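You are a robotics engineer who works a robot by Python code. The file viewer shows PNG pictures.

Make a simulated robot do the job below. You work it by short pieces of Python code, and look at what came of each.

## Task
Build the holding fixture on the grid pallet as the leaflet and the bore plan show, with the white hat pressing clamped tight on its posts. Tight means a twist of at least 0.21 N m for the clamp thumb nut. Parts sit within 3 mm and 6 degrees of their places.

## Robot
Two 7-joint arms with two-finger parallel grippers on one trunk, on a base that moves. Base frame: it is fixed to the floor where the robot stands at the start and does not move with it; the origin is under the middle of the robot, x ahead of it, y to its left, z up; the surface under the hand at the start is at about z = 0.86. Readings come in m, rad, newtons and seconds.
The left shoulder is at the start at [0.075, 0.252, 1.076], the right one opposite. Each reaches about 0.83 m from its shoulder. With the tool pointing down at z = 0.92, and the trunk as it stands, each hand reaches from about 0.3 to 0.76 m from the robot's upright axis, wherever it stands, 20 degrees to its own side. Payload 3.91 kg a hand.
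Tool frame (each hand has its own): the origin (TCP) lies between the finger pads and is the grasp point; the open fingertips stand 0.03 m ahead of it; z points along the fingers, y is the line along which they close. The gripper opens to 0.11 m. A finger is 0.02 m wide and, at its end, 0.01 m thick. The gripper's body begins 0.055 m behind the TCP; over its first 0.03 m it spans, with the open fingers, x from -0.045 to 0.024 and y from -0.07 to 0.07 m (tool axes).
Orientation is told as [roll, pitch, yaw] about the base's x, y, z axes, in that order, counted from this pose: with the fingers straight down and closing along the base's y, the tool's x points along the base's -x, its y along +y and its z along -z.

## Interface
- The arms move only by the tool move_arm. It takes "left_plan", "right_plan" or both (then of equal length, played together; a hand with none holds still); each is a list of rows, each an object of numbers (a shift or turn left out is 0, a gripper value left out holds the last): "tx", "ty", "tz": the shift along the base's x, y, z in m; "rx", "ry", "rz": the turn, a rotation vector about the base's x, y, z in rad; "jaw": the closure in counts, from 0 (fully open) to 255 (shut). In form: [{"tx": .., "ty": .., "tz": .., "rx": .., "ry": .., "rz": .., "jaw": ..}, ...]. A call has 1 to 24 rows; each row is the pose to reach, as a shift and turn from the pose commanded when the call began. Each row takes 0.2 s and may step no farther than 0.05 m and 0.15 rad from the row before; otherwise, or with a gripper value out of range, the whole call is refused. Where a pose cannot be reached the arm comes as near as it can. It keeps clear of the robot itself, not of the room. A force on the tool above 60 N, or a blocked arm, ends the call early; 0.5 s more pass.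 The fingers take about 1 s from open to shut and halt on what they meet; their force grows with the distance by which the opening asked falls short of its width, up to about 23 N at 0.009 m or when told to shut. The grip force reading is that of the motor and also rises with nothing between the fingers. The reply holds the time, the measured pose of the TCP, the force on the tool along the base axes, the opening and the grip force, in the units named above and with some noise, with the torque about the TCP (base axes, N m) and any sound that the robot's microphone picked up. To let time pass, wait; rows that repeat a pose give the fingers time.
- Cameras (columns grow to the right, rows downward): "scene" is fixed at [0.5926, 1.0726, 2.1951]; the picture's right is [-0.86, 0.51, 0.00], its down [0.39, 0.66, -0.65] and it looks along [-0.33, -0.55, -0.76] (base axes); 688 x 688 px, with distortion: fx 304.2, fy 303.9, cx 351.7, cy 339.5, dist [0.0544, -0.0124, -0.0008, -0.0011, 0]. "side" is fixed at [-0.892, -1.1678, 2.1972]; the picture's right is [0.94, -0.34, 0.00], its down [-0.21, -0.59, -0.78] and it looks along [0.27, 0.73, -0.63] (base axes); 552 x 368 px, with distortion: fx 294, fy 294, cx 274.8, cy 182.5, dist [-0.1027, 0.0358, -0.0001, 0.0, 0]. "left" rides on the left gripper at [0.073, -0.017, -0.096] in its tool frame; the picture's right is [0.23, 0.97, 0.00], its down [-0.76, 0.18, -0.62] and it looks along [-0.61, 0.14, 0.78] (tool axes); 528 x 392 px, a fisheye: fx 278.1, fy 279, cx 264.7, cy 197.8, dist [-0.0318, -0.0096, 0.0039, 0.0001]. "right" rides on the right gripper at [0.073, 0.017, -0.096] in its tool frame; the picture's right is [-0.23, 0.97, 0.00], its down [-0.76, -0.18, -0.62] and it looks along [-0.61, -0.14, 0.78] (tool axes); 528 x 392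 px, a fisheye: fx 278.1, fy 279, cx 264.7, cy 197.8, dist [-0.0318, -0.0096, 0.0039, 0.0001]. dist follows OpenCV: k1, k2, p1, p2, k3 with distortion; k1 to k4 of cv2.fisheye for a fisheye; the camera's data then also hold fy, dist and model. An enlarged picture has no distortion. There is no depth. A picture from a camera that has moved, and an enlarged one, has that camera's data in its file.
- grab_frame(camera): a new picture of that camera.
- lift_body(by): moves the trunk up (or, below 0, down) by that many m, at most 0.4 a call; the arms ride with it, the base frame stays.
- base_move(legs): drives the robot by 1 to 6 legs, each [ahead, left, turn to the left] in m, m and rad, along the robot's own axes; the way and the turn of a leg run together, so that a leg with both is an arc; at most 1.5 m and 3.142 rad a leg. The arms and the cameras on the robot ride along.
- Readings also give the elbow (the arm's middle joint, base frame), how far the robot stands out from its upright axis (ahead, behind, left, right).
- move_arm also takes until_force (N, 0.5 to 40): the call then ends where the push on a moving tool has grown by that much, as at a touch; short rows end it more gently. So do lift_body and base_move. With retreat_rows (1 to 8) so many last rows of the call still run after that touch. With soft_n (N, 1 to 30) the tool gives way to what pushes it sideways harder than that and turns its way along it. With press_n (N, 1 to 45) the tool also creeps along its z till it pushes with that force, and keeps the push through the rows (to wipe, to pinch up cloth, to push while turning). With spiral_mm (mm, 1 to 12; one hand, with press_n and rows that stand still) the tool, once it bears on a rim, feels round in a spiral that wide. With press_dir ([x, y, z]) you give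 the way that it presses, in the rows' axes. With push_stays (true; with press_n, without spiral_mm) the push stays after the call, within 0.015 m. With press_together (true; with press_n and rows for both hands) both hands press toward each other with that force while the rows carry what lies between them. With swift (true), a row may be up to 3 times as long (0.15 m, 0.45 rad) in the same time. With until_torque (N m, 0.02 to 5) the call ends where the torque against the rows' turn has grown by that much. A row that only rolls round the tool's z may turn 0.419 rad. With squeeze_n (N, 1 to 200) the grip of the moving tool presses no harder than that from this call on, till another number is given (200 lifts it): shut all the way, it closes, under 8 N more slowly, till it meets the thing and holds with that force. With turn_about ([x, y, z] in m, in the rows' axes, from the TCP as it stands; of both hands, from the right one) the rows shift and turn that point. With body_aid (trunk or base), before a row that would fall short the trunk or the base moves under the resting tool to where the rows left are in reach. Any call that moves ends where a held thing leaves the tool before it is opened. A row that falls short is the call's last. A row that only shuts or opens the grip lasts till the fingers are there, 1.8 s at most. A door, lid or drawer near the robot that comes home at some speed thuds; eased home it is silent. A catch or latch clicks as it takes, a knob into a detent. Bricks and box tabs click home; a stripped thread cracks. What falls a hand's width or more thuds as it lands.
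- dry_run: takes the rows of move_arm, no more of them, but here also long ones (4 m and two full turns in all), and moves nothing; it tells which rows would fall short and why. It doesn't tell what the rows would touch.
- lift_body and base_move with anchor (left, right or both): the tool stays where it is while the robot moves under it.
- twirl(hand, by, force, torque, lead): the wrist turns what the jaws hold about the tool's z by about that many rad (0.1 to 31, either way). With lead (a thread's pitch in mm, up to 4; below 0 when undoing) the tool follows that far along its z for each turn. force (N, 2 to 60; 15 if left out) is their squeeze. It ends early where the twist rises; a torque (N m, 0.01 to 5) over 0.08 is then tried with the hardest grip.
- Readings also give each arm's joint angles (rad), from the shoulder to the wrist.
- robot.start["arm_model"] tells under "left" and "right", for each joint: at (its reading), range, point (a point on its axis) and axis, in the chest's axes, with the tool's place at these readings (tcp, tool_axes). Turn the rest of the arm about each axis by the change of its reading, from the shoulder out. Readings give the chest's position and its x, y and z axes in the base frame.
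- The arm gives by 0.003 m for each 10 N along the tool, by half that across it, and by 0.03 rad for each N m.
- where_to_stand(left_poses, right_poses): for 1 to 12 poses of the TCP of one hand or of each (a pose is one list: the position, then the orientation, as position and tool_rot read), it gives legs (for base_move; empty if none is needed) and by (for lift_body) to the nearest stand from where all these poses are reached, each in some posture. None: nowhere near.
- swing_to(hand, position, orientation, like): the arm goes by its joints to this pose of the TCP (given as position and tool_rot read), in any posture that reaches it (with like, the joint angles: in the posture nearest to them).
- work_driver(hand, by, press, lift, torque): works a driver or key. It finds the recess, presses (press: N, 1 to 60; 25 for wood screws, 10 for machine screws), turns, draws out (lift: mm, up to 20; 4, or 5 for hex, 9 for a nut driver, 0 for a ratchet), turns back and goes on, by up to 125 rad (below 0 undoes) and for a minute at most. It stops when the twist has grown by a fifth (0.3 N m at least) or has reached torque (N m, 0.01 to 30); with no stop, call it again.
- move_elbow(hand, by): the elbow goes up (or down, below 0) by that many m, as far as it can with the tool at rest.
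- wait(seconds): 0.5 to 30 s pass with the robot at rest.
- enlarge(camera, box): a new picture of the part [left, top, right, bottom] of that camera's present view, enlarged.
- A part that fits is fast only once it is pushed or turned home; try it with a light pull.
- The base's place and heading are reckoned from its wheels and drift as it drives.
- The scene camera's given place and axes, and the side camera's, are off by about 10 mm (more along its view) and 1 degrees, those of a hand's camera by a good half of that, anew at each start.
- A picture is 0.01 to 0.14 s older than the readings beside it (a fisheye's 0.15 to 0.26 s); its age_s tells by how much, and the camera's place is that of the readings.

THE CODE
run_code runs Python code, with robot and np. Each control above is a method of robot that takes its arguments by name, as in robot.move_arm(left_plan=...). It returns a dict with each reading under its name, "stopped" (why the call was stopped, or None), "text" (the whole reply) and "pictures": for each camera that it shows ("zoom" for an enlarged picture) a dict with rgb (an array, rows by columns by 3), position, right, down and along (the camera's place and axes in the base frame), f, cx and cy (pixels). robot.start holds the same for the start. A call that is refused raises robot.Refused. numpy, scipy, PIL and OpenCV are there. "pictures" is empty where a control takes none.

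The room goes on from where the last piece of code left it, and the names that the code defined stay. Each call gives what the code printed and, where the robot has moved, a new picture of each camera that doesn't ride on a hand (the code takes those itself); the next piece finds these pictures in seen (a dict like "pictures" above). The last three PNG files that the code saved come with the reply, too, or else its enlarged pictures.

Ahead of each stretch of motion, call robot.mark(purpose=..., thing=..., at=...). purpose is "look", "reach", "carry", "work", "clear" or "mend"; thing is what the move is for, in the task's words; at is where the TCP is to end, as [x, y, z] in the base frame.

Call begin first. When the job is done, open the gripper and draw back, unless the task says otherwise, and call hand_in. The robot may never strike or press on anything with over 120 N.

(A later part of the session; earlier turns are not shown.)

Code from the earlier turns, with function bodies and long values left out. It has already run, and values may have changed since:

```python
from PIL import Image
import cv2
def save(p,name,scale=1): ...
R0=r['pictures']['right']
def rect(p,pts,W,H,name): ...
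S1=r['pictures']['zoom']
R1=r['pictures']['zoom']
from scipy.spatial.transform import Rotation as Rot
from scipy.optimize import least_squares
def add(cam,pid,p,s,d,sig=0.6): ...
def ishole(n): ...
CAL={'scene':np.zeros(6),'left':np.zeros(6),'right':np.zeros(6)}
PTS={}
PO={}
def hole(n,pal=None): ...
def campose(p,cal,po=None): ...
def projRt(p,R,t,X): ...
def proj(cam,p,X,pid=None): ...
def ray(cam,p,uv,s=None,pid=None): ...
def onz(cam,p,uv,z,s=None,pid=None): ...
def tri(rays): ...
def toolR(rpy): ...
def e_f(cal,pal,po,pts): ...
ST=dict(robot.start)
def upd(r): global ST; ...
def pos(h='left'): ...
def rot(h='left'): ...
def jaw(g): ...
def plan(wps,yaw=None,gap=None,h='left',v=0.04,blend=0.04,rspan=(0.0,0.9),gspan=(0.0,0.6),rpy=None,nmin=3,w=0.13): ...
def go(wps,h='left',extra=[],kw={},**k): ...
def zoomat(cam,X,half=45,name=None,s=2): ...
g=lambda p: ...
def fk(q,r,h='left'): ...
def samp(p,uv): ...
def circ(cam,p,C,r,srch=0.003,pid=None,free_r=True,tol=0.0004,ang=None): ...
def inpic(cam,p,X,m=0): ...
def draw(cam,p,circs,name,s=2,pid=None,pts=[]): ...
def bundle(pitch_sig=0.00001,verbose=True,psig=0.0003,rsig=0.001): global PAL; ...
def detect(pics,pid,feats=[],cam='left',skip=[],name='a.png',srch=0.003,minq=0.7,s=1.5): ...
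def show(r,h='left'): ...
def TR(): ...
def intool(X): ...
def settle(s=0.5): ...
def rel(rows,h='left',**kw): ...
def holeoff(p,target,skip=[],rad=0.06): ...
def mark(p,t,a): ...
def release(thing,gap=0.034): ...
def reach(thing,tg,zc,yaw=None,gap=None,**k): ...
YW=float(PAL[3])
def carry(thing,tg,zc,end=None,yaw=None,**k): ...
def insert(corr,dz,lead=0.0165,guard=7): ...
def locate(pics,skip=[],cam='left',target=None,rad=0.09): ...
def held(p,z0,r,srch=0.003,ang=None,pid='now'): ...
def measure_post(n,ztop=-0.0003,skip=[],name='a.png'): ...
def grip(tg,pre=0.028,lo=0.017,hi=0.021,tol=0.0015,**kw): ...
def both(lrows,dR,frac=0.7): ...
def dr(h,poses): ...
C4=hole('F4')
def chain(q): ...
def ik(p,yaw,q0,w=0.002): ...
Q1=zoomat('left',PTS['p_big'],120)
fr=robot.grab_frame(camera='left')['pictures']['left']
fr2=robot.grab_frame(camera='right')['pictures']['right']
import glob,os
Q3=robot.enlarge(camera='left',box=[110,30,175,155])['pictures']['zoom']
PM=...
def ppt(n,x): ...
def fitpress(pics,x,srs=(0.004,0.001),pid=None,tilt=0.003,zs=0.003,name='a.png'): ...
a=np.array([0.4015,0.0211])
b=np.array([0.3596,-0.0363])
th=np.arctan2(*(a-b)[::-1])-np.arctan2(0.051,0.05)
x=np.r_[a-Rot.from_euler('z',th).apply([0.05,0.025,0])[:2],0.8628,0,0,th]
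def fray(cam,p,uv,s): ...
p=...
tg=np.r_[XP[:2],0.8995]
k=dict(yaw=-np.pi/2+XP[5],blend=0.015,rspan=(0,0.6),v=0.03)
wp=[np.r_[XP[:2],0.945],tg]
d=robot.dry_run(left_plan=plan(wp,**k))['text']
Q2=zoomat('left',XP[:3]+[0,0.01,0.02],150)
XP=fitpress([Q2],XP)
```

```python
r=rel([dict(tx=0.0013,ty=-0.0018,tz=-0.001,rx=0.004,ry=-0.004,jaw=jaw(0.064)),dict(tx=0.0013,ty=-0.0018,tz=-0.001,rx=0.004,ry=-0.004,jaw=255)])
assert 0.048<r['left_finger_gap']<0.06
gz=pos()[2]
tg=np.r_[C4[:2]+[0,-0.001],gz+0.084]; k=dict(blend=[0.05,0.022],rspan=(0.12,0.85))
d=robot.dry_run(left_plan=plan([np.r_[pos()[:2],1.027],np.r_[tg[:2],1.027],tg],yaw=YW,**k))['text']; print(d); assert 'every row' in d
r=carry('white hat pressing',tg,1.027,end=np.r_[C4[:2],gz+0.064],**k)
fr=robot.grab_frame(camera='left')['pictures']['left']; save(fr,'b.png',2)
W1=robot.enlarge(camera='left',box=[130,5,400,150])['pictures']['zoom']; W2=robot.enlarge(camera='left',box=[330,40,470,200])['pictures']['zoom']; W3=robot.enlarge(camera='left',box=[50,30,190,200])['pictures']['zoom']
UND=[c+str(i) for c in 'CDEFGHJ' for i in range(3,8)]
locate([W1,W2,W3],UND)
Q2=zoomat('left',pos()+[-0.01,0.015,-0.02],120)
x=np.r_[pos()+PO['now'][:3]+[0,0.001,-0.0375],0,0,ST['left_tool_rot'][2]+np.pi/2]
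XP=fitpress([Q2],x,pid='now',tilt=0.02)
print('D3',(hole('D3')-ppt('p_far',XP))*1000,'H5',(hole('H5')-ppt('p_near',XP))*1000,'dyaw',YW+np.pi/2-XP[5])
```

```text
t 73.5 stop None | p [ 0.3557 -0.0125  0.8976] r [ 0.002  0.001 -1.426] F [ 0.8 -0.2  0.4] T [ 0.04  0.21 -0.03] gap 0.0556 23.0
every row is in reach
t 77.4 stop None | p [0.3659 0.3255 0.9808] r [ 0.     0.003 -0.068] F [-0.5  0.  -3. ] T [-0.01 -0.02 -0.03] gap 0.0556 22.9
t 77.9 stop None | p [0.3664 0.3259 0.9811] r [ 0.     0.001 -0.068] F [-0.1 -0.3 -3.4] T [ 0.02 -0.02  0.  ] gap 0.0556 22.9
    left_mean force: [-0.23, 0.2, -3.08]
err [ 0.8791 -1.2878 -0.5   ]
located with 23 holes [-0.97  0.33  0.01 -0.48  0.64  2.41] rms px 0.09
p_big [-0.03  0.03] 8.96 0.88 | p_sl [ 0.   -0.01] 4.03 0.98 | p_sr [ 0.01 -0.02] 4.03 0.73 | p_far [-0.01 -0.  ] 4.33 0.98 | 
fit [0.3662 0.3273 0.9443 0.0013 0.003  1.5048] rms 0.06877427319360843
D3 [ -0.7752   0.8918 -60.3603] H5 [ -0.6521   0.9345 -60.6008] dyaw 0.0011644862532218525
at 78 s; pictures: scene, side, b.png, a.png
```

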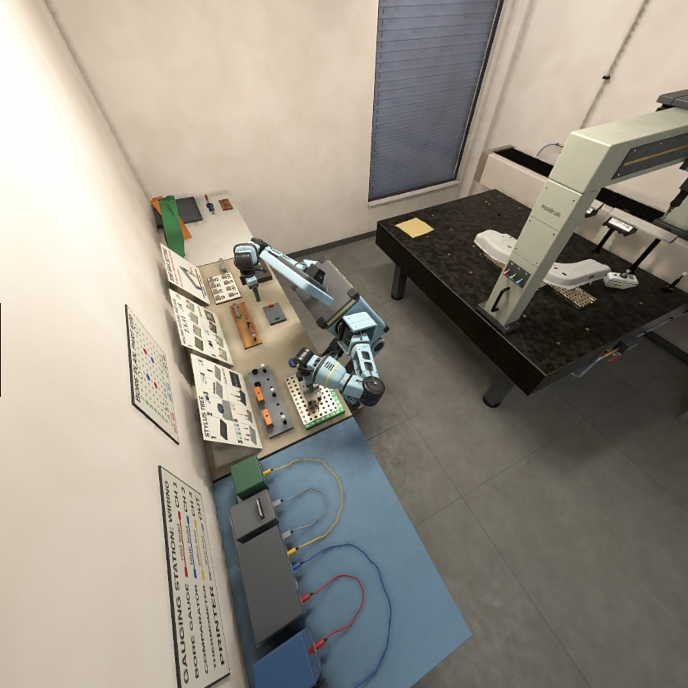

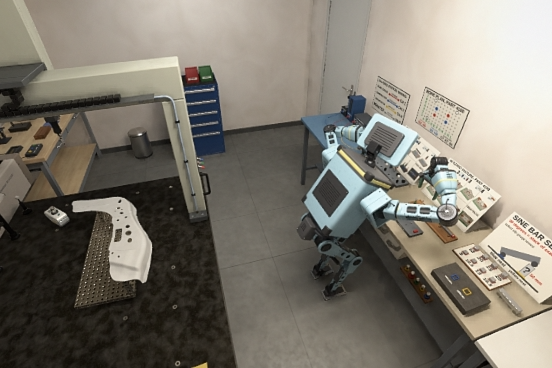

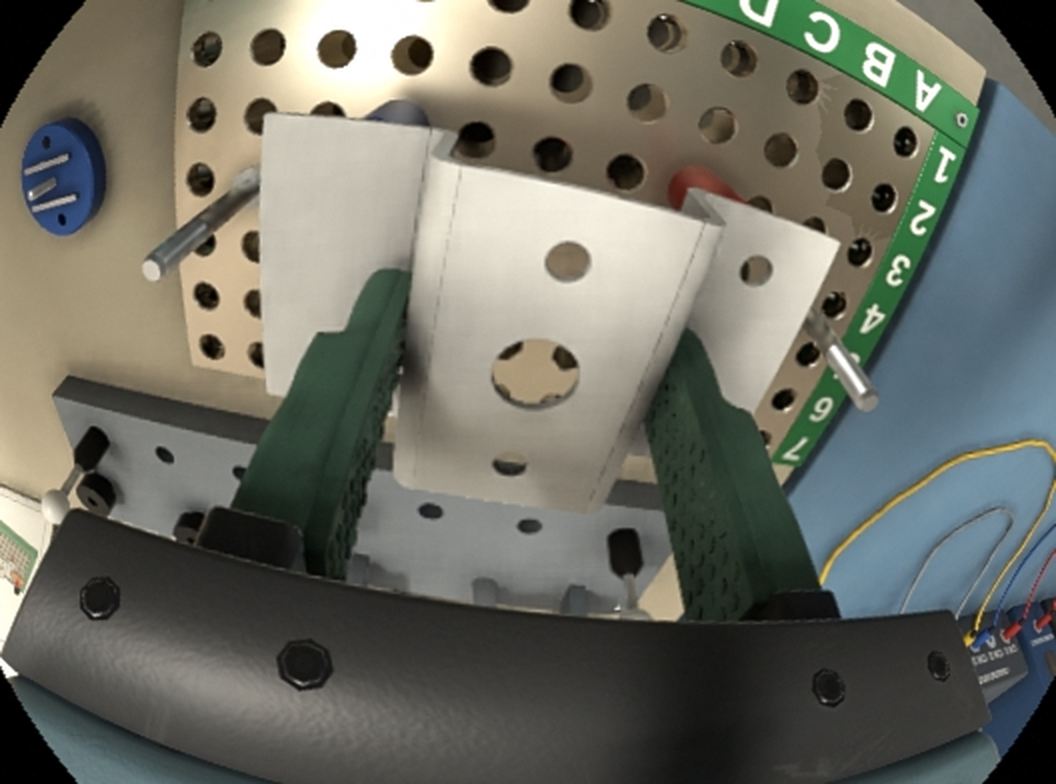

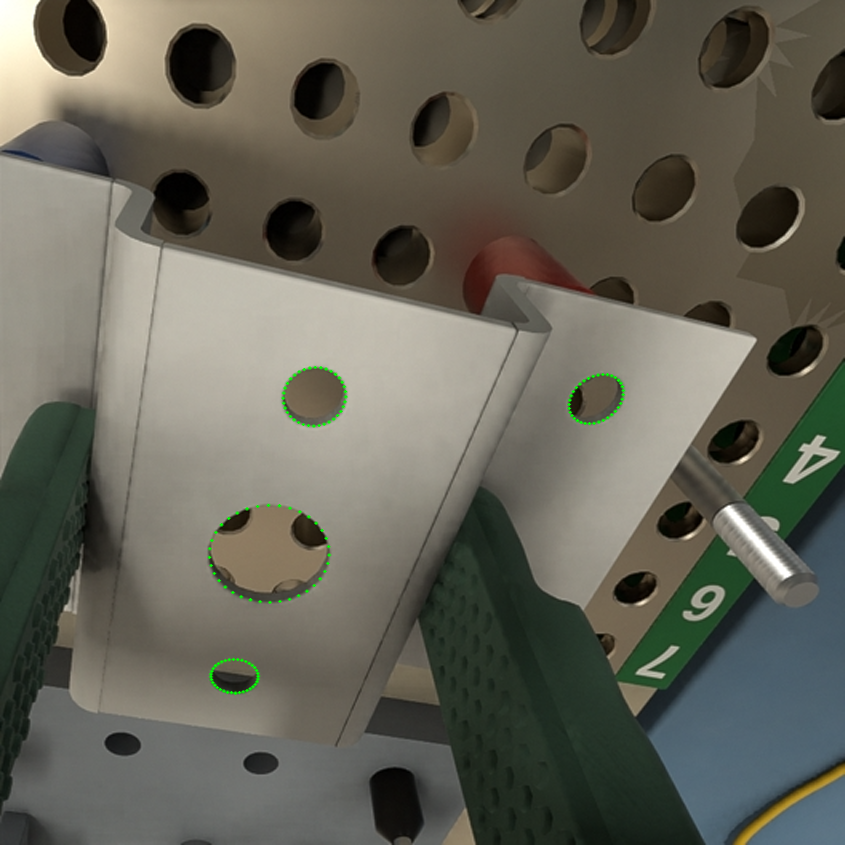

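```python
for n,W in(('B4',W2),('K4',W3)):
    t,d=fray('left',fr,{'B4':(868,403),'K4':(151,270)}[n],2); t=t+PO['now'][:3]; X=tri([(t,d),(hole(n),np.array([0,0,1.]))]); 
    o=circ('left',W,np.r_[hole(n)[:2],X[2]],0.003,0.003,pid='now'); t=campose(W,CAL['left'],PO['now'])[1]; d=o[0]-t; d/=np.linalg.norm(d)
    print(n,X,o,tri([(t,d),(hole(n),np.array([0,0,1.]))]),hole(n))
ok=insert(np.array([-0.0007,0.0009]),0.9266-XP[2],lead=0.012,guard=7); print(ok)
Q2=zoomat('left',pos()+[-0.01,0.015,-0.02],120,'a.png')
```

```text
B4 [0.3724 0.4278 0.9518] (array([0.3726, 0.429 , 0.9518]), np.float64(0.0029801276821757156), np.float64(0.4791666666666667)) [0.372  0.428  0.9528] [0.372  0.428  0.8838]
K4 [0.3588 0.2282 0.9528] (array([0.3591, 0.2284, 0.9528]), np.float64(0.003012460947402246), np.float64(1.0)) [0.3591 0.2284 0.9528] [0.359  0.2284 0.8838]
t 79.5 stop None | p [0.3643 0.3276 0.9636] r [ 0.002  0.    -0.068] F [ 1.   1.3 -0.2] T [ 0.12  0.03 -0.02] gap 0.0556 23.2
left over [-1.4     0.8     0.1755]
True
at 80 s; pictures: scene, side, a.png
```

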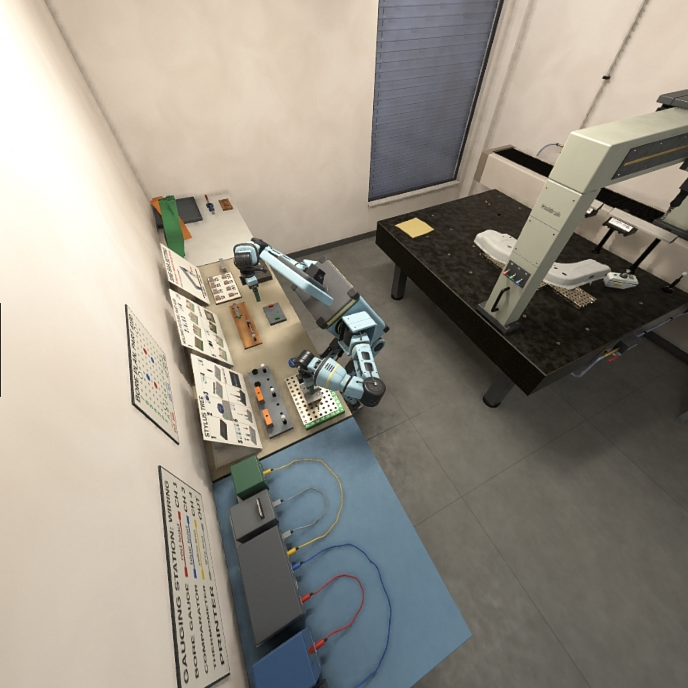

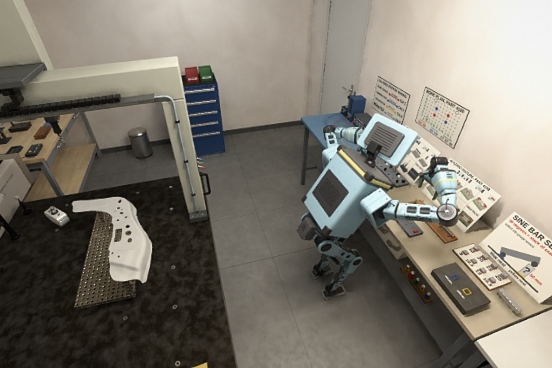

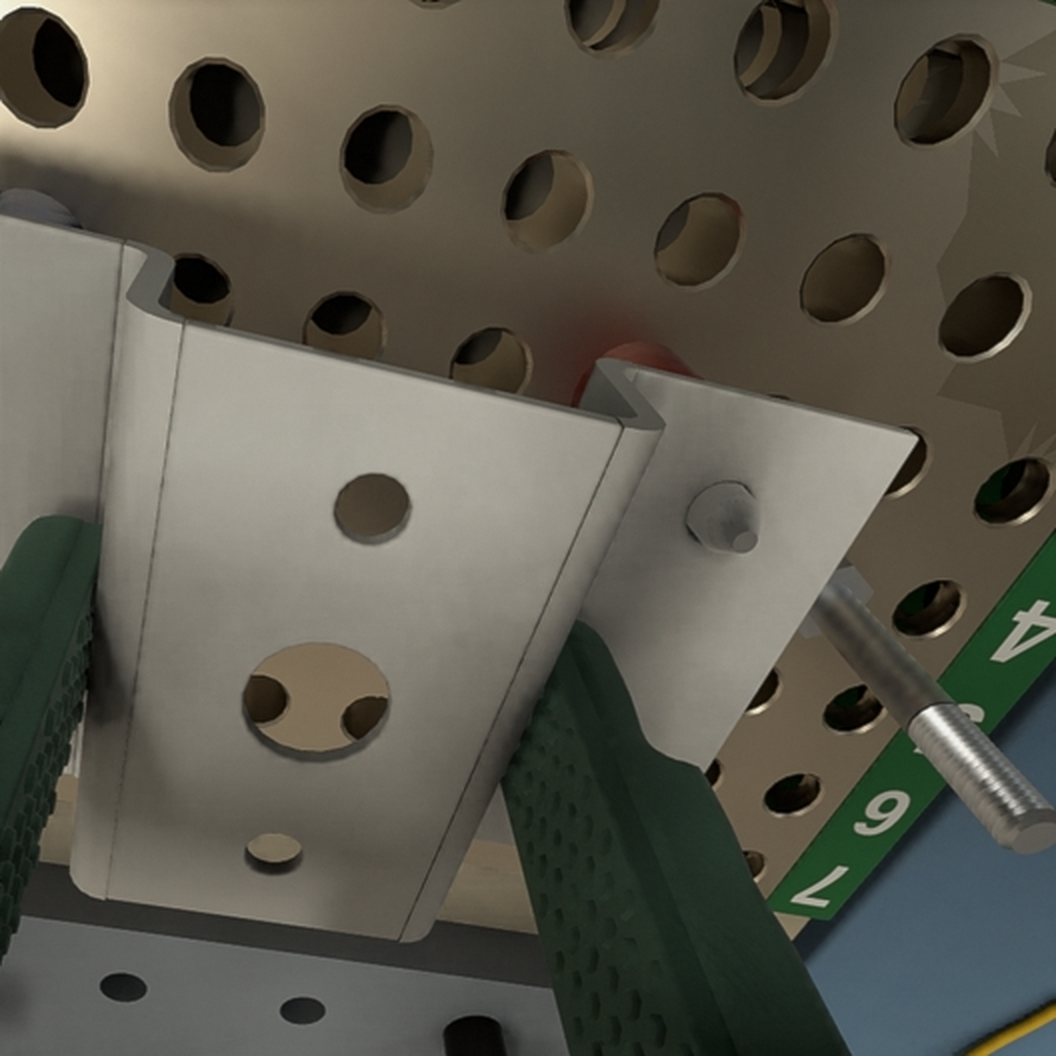

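```python
print('leaflet foot',onz('scene',S1,(360,1360),0.862,2.2),onz('scene',S1,(95,385),0.862,2.2))
UY=np.array([-np.sin(YW),np.cos(YW),0]); UX=np.array([np.cos(YW),np.sin(YW),0])
g1=PTS['strap1']-0.004*UY; tg=np.r_[g1[:2],0.978]
k=dict(rspan=(0.15,0.9),gspan=(0.25,0.8))
d=robot.dry_run(left_plan=plan([np.r_[pos()[:2],1.02],np.r_[tg[:2],1.02],np.r_[tg[:2],0.944]],yaw=YW-np.pi/2,**k))['text']; print(d); assert 'every row' in d
release('white hat pressing',0.072)
r=reach('clamp strap',tg,1.02,yaw=YW-np.pi/2,gap=0.04,**k); settle()
fr=robot.grab_frame(camera='left')['pictures']['left']; save(fr,'b.png',2)
T1=zoomat('left',PTS['strap1']+0.012*UY,95)
PO['now']=np.zeros(6)
o=circ('left',T1,PTS['strap1'],0.0047,0.004); print(o,(o[0]-PTS['strap1'])*1000)
draw('left',T1,[o[:2]],'a.png',2.5,pts=[PTS[n] for n in('s1b','s1c','s1d')])
S5=zoomat('scene',C4+[0,0,0.04],30,'c.png',1.5)
```

```text
leaflet foot [0.6614 0.4552 0.862 ] [0.6146 0.0354 0.862 ]
every row is in reach
t 80.1 stop None | p [0.3658 0.3269 0.9619] r [ 0.002  0.003 -0.069] F [ 0.  -0.2  0.4] T [ 0.01 -0.01  0.  ] gap 0.0717 0.1
    left_mean force: [0.11, 0.26, -0.02]
t 84.4 stop None | p [0.5817 0.2243 0.9778] r [-0.005  0.002 -1.627] F [ 0.7 -0.1  0. ] T [-0.03  0.01 -0.04] gap 0.0412 0.1
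err [ 0.3558 -0.5378 -0.2   ]
t 84.9 stop None | p [0.5817 0.2244 0.9778] r [-0.005  0.002 -1.627] F [-0.7  0.1  0.1] T [-0.01  0.02 -0.01] gap 0.0412 0.0
    left_mean force: [-0.24, 0.54, 0.06]
(array([0.5791, 0.2279, 0.9321]), np.float64(0.004903210631490563), np.float64(0.6666666666666666)) [-2.5393 -0.8953  0.    ]
at 85 s; pictures: scene, side, b.png, a.png, c.png
```

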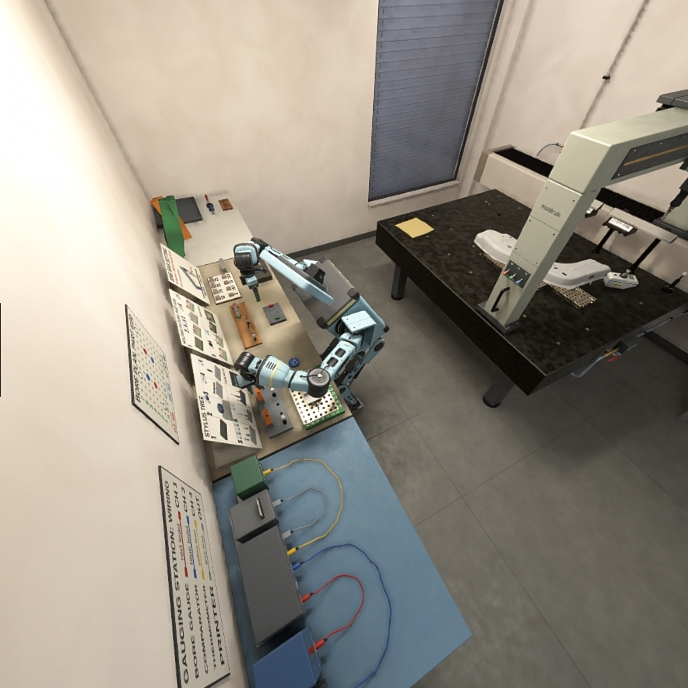

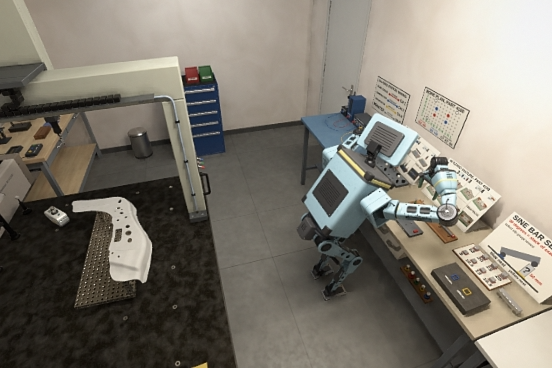

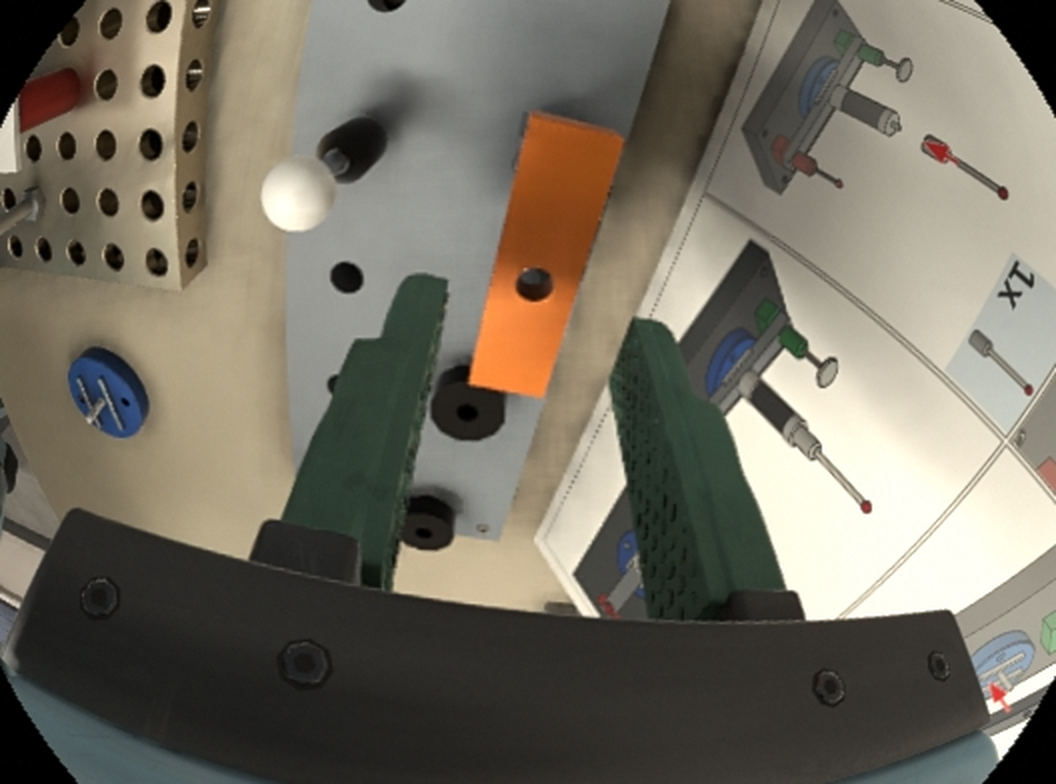

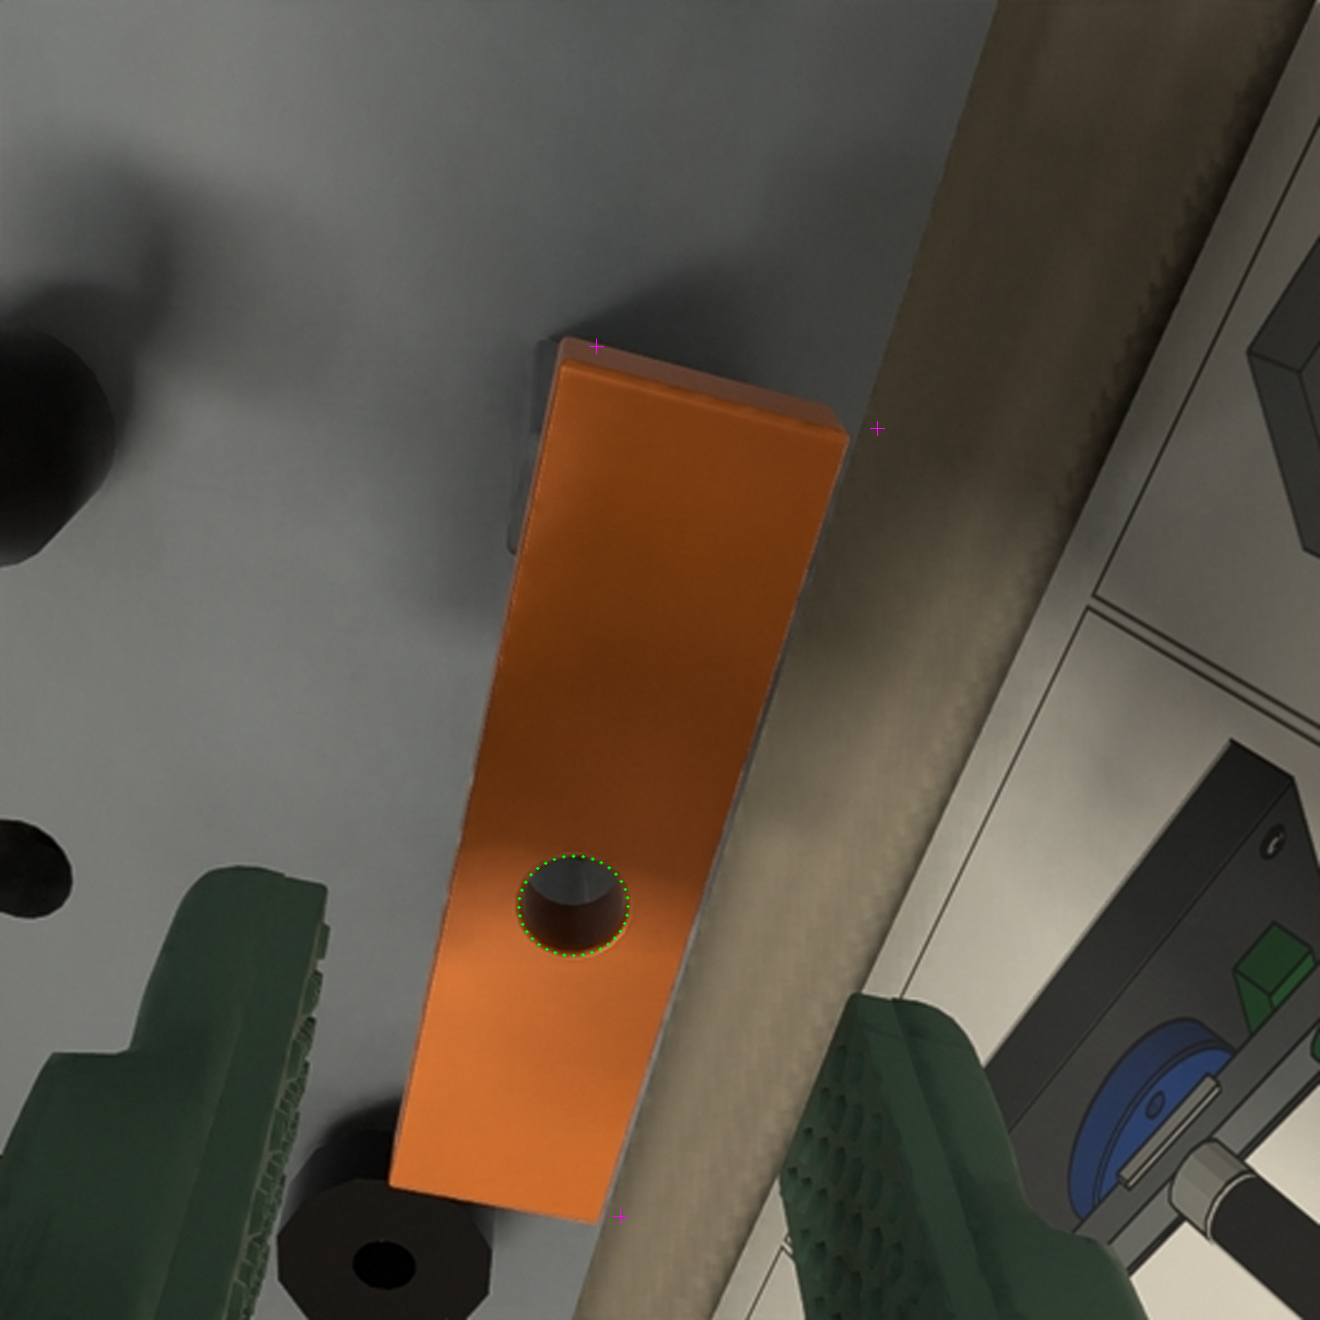

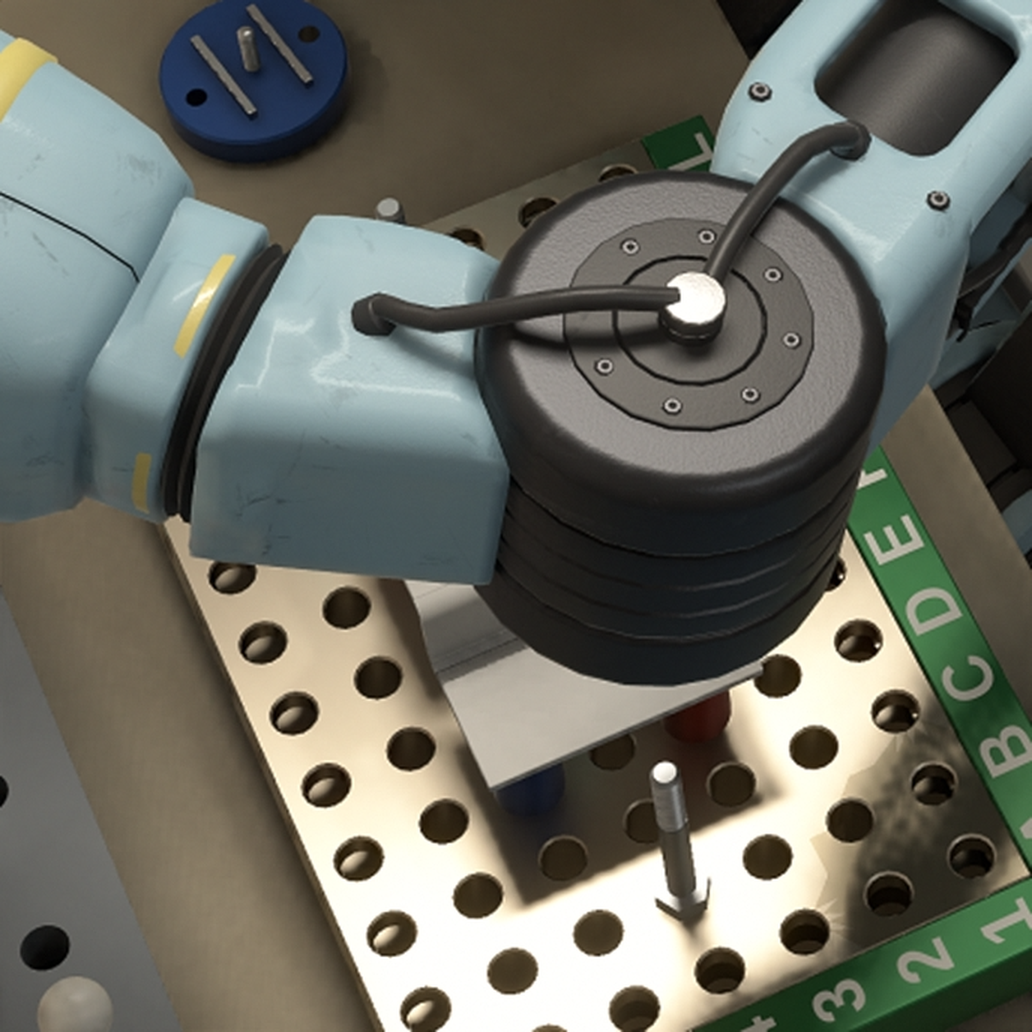

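```python
cs=[onz('left',T1,uv,0.9321,2.5) for uv in((559,361),(850,438),(596,1224),(389,1185))]
for c_ in cs: print(np.round(np.array([(c_-o[0])@UX,(c_-o[0])@UY])*1000,2))
n2=circ('left',T1,PTS['nut2'],0.0042,0.005); print('nut2',n2,PTS['nut2'])
print('nut width',np.linalg.norm(onz('left',T1,(278,1252),PTS['nut2'][2],2.5)-onz('left',T1,(491,1275),PTS['nut2'][2],2.5)))
g1=o[0]-0.003*UY-0.0008*UX; tg=np.r_[g1[:2],0.9445]
mark('reach','clamp strap',tg)
r=go([tg+[0,0,0.022],tg],yaw=YW-np.pi/2,v=0.02,blend=0.008); print((pos()-tg)*1000)
grip(tg,pre=0.03,lo=0.019,hi=0.024)
T2=zoomat('left',PTS['strap1']+0.012*UY,120,'a.png')
```

```text
[-11.24  41.97]
[10.99 41.98]
[ 10.79 -34.69]
[-11.01 -34.61]
nut2 (array([0.5662, 0.1529, 0.8962]), np.float64(0.00424781574441769), np.float64(0.9583333333333334)) [0.5687 0.1538 0.8962]
nut width 0.029053738363203244
t 85.7 stop None | p [0.5786 0.2257 0.9468] r [ 0.002 -0.002 -1.636] F [-0.2 -0.1  0.1] T [-0.01  0.01  0.02] gap 0.0412 0.0
[0.5286 0.7077 2.3   ]
t 86.5 stop None | p [0.5787 0.2255 0.947 ] r [ 0.003 -0.003 -1.641] F [0.3 0.  2.2] T [ 0.01 -0.01  0.02] gap 0.0217 22.7
    left_mean force: [0.24, -0.08, 0.94]
at 87 s; pictures: scene, side, a.png
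```

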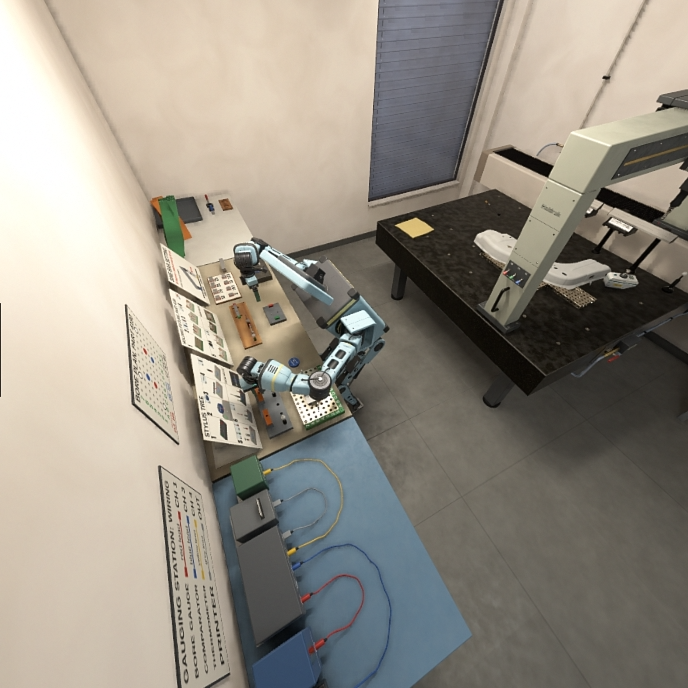

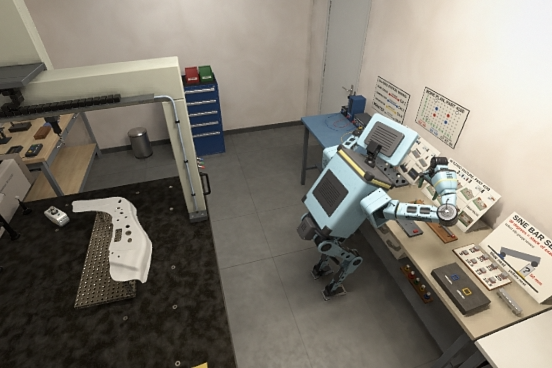

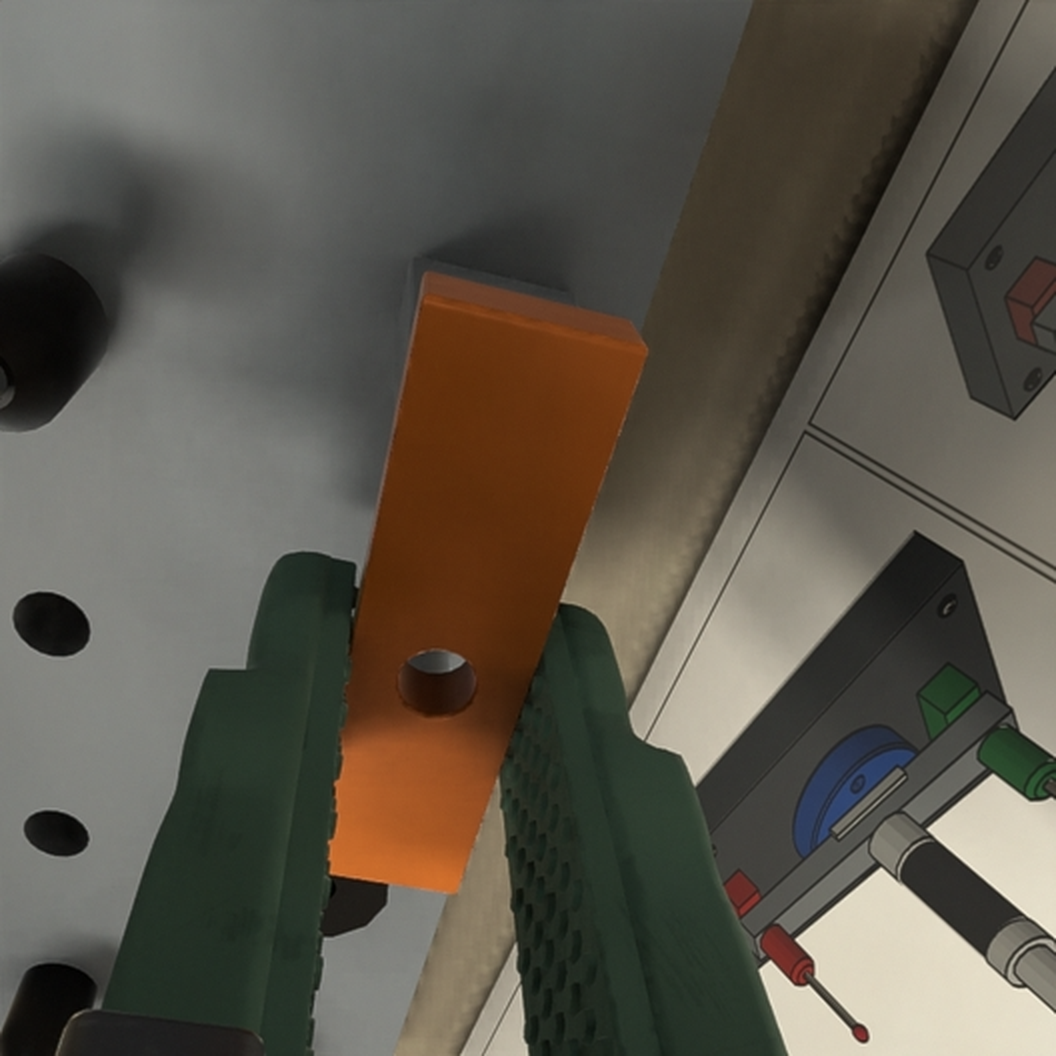

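```python
def edgefit(pics,P,Tn,x,pid='now',cam='left',srs=(0.003,0.0012,0.0005),prior=(0.003,0.03,0.03),name='a.png',s=2,chan=None):
    """P,Tn: model edge points and tangents; x=[xyz,rpy]"""
    x0=x.copy()
    for sr in srs:
        ob=[]; Rm=Rot.from_euler('xyz',x[3:])
        for p in pics:
            R,t=campose(p,CAL[cam],PO.get(pid)); X=x[:3]+Rm.apply(P); uv=projRt(p,R,t,X); d=projRt(p,R,t,X+Rm.apply(Tn)*1e-4)-uv
            nrm=np.stack([-d[:,1],d[:,0]],-1)/np.linalg.norm(d,axis=1)[:,None]; w=max(2.0,sr*p['f']/np.linalg.norm(x[:3]-t)); g=np.arange(-w-1,w+1.01,0.25)
            I=samp(p,uv[:,None]+nrm[:,None]*g[None,:,None])
            if chan is not None: I=I@np.array(chan,float)[:,None]
            gr=np.linalg.norm(I[:,8:]-I[:,:-8],axis=-1); ok=~np.isnan(gr).any(1); gr=np.nan_to_num(gr); ok&=gr.max(1)>4
            ob.append((p,R,t,P[ok],nrm[ok],(uv+nrm*g[4:-4][gr.argmax(1)][:,None])[ok]))
        def f(y):
            Rm=Rot.from_euler('xyz',y[3:])
            return np.concatenate([((projRt(p,R,t,y[:3]+Rm.apply(Q))-E)*n).sum(1)/0.5 for p,R,t,Q,n,E in ob]+[np.repeat((y[2:5]-x0[2:5])/np.array(prior)/3,9)])
        sol=least_squares(f,x,loss='soft_l1' if sr==srs[0] else 'cauchy',x_scale=0.001); x=sol.x
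    print('edge fit',x,'inliers',int((np.abs(sol.fun[:-27])<2).sum()),'/',len(P)*len(pics))
    if name:
        im=cv2.resize(pics[0]['rgb'],None,fx=s,fy=s,interpolation=cv2.INTER_CUBIC)
        for uv in (proj(cam,pics[0],x[:3]+Rot.from_euler('xyz',x[3:]).apply(P),pid)+.5)*s-.5: cv2.circle(im,tuple(int(round(q*8)) for q in uv),9,(0,255,0),-1,cv2.LINE_AA,3)
        Image.fromarray(im).save(name)
    return x
def seg(a,b,n):
    a,b=np.array(a,float),np.array(b,float); u=(np.arange(n)+.5)/n; return a+(b-a)*u[:,None],np.tile((b-a)/np.linalg.norm(b-a),(n,1))
def arc(r,z,a0=0,a1=2*np.pi,n=30):
    a=a0+(a1-a0)*(np.arange(n)+.5)/n; return np.stack([r*np.cos(a),r*np.sin(a),z+0*a],-1),np.stack([-np.sin(a),np.cos(a),0*a],-1)
def cat(*L): return np.vstack([l[0] for l in L]),np.vstack([l[1] for l in L])
SM=cat(seg([-.011,.005,-.0003],[-.011,.041,-.0003],20),seg([.011,-.034,-.0003],[.011,.041,-.0003],35),seg([-.01,-.035,-.0003],[.01,-.035,-.0003],14),seg([-.01,.042,-.0097],[.01,.042,-.0097],14),arc(0.0048,-0.0002))
gz=pos()[2]; H=hole('K4'); tg=np.r_[(H-0.003*UY-0.0008*UX)[:2],gz+0.037]
r=carry('clamp strap',tg,1.015,end=np.r_[tg[:2],gz+0.005],yaw=YW-np.pi/2)
def wide():
    return [robot.enlarge(camera='left',box=b)['pictures']['zoom'] for b in([130,5,400,150],[330,60,470,220],[50,40,190,210])]
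WS=wide(); UNDP=[c+str(i) for c in 'DEFGH' for i in range(3,6)]
locate(WS,UNDP)
T2=zoomat('left',pos()+0.012*UY-[0,0,0.015],105)
x=np.r_[pos()+PO['now'][:3]+0.003*UY+0.0008*UX-[0,0,0.015],0,0,ST['left_tool_rot'][2]+np.pi/2]
XS=edgefit([T2],*SM,x,chan=[1,0,-1])
print('corr',(H-XS[:3])[:2]*1000,'dyaw',YW-XS[5],'dz',0.9368-XS[2])
fr=robot.grab_frame(camera='left')['pictures']['left']; save(fr,'b.png',2)
p=zoomat('right',pos()-[0,0.02,0.05],30,'c.png')
```

```text
t 89.1 stop None | p [0.3597 0.2258 0.982 ] r [ 0.001  0.004 -1.633] F [ 0.3 -0.1 -1.1] T [-0.03  0.02  0.03] gap 0.0217 22.9
t 89.6 stop None | p [0.3599 0.2258 0.9821] r [ 0.001  0.004 -1.633] F [-0.6  0.  -1.5] T [-0.01  0.   -0.01] gap 0.0217 22.9
    left_mean force: [-0.22, -0.1, -1.12]
err [ 1.8536  0.351  -1.9   ]
located with 17 holes [ 1.03  0.91  0.17 -0.1  -0.11  0.39] rms px 0.09
edge fit [ 0.3596  0.2281  0.9655  0.0362 -0.0381 -0.0513] inliers 80 / 113
corr [-0.5853  0.3405] dyaw -0.01354364769992903 dz -0.028734502659320316
at 90 s; pictures: scene, side, a.png, b.png, c.png
```

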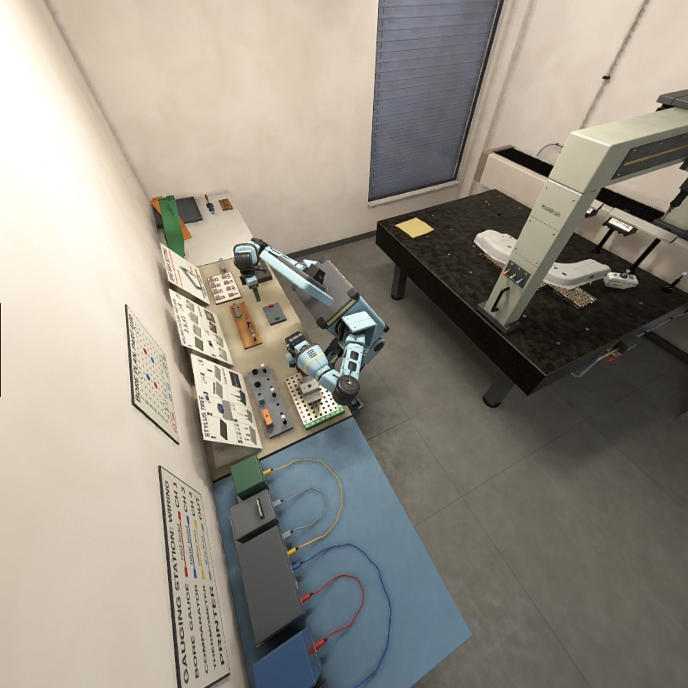

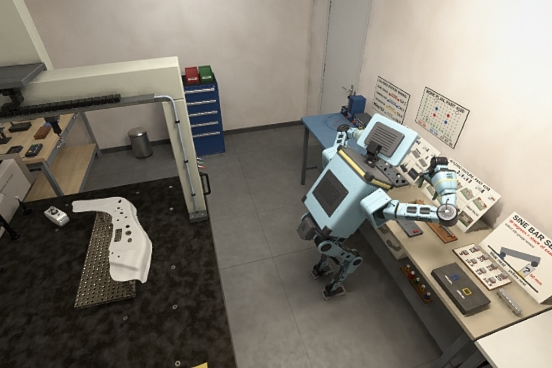

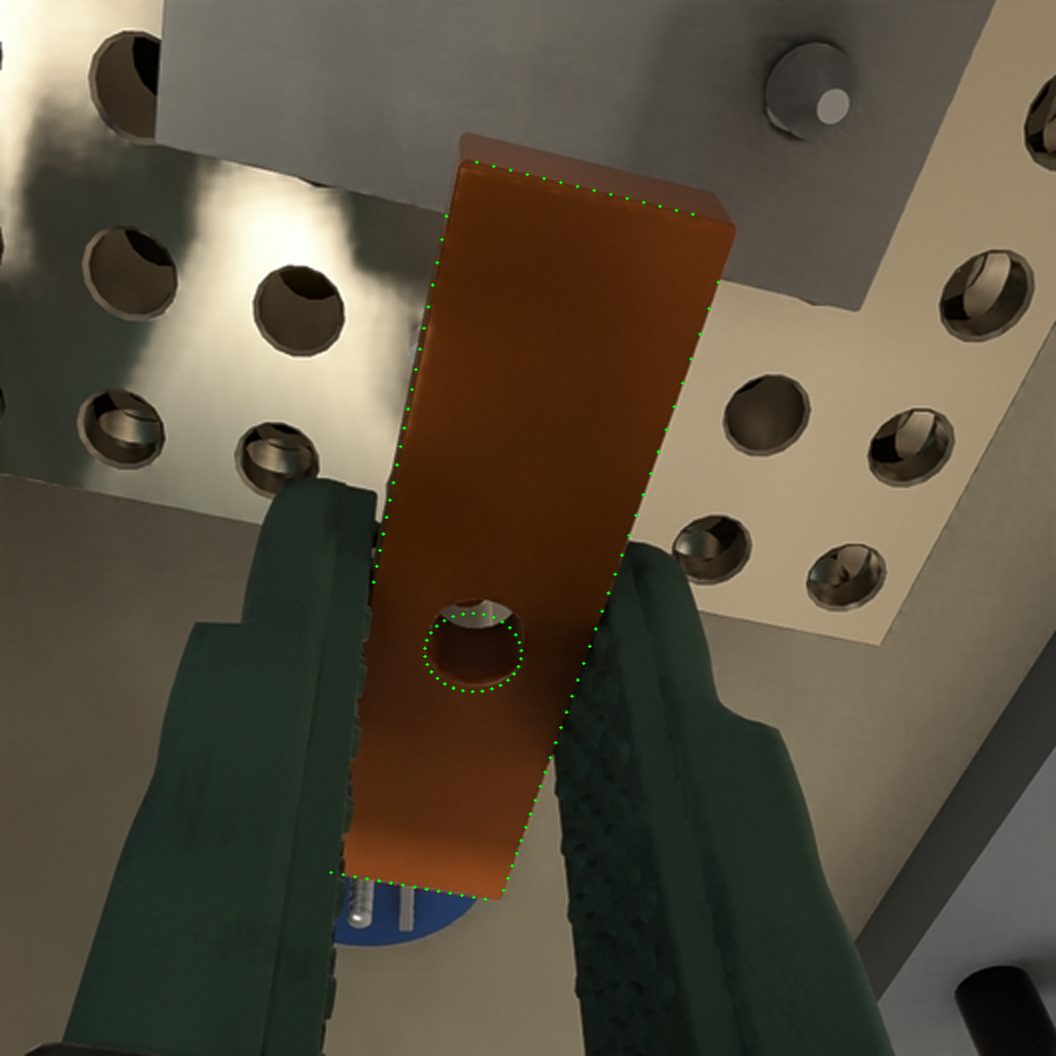

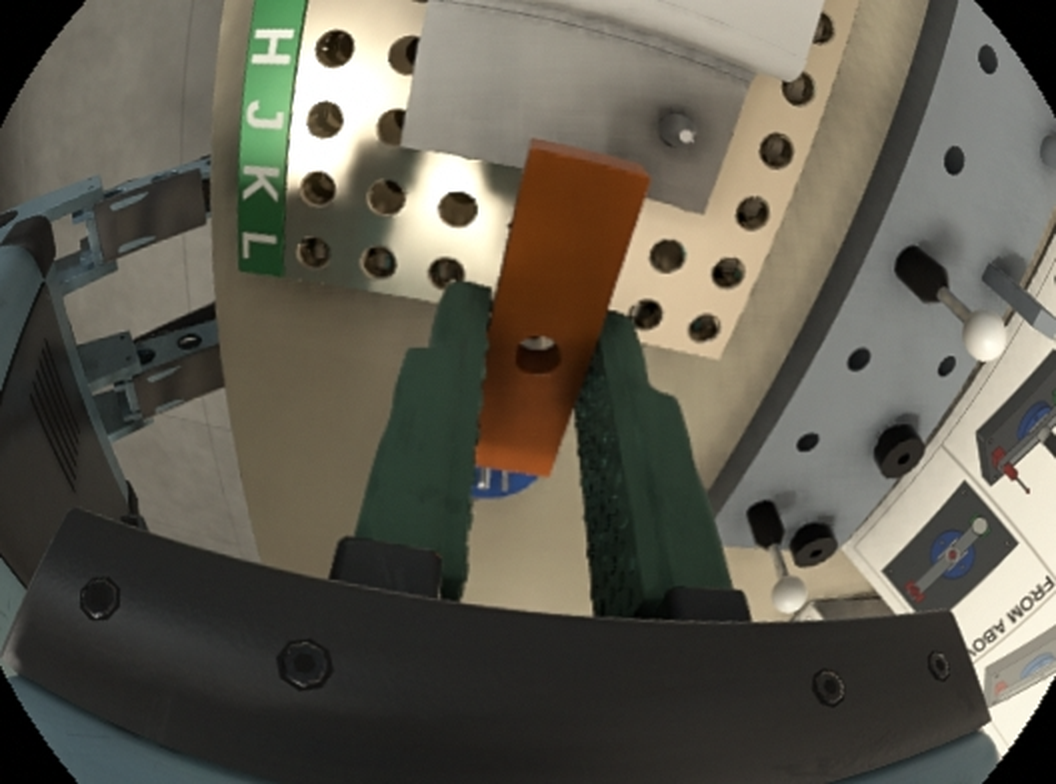

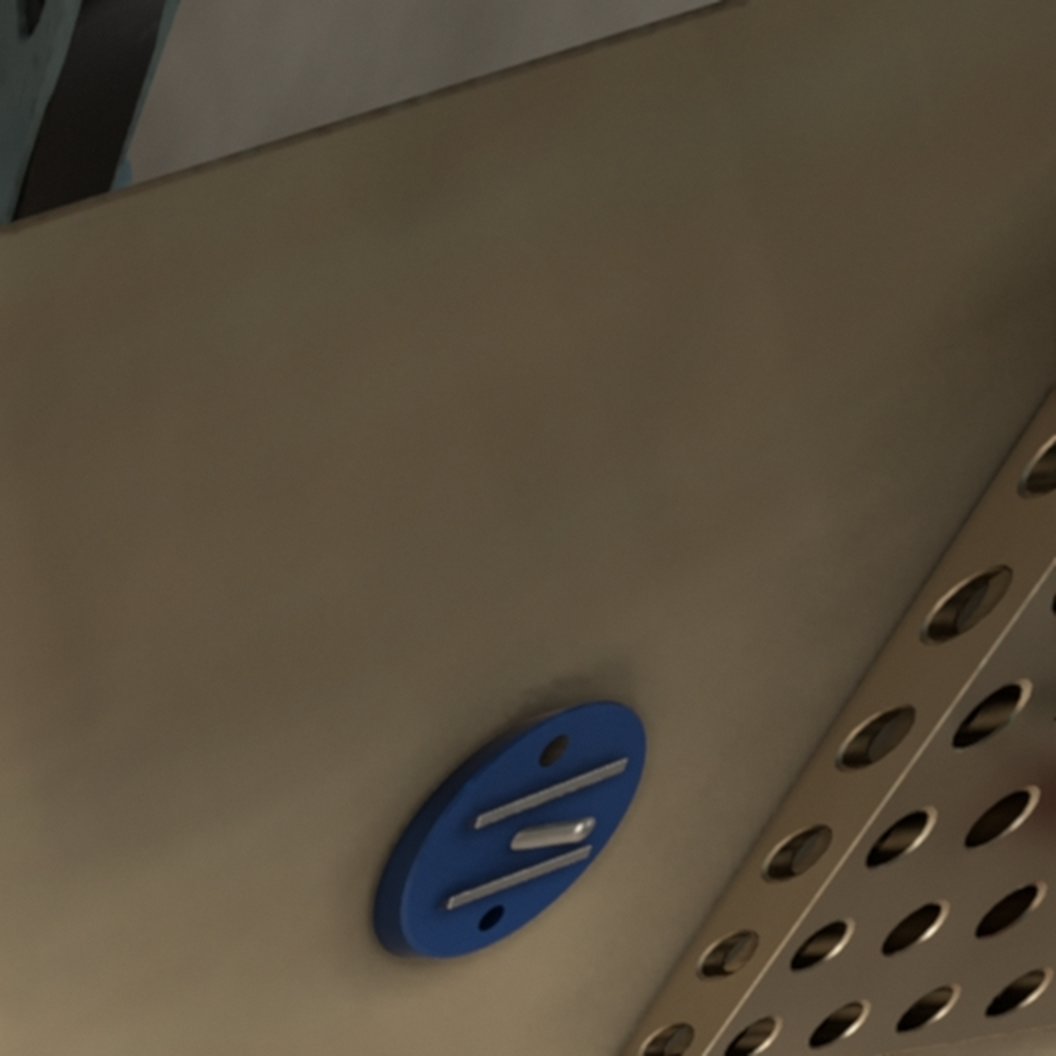

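```python
def pnp(p,items,x,s=2,pid='now',prior=(0.003,0.02,0.02)):
    x0=x.copy()
    def f(y): return np.r_[np.ravel([(proj('left',p,y[:3]+Rot.from_euler('xyz',y[3:]).apply(np.array(q)/1000),pid)-(np.array(uv)/s-.5))/0.7 for q,uv in items]),(y[2:5]-x0[2:5])/np.array(prior)]
    sol=least_squares(f,x,x_scale=0.001); print('pnp',sol.x,np.round(sol.fun[:-3]*.7,1)); return sol.x
xs=pnp(T2,[((-11,42,0),(459,160)),((11,42,0),(737,226)),((11,-35,0),(502,900)),((0,0,0),(474,644)),((-11,42,-10),(463,131)),((11,42,-10),(714,193))],x)
XS=edgefit([T2],*SM,xs,srs=(0.0005,0.0004))
print('corr',(H-XS[:3])[:2]*1000,(H-xs[:3])[:2]*1000,'dyaw',YW-XS[5],'dz',0.9368-XS[2])
p=robot.enlarge(camera='right',box=[490,20,528,70])['pictures']['zoom']; save(p,'b.png',2)
p=zoomat('scene',PTS['strap1']-0.025*UY-[0,0,0.05],22,'c.png',1.5)
```

```text
pnp [ 0.3596  0.2301  0.9662  0.0019 -0.0099 -0.0574] [ 0.3  0.2 -0.   0.5 -0.6  0.7  1.2 -1.4 -1.5 -0.1  0.7  0. ]
edge fit [ 0.3593  0.2304  0.9674  0.022  -0.024  -0.0541] inliers 89 / 113
corr [-0.2983 -2.0584] [-0.5592 -1.7509] dyaw -0.010762425023309832 dz -0.03058304463494732
at 90 s; pictures: a.png, b.png, c.png
```

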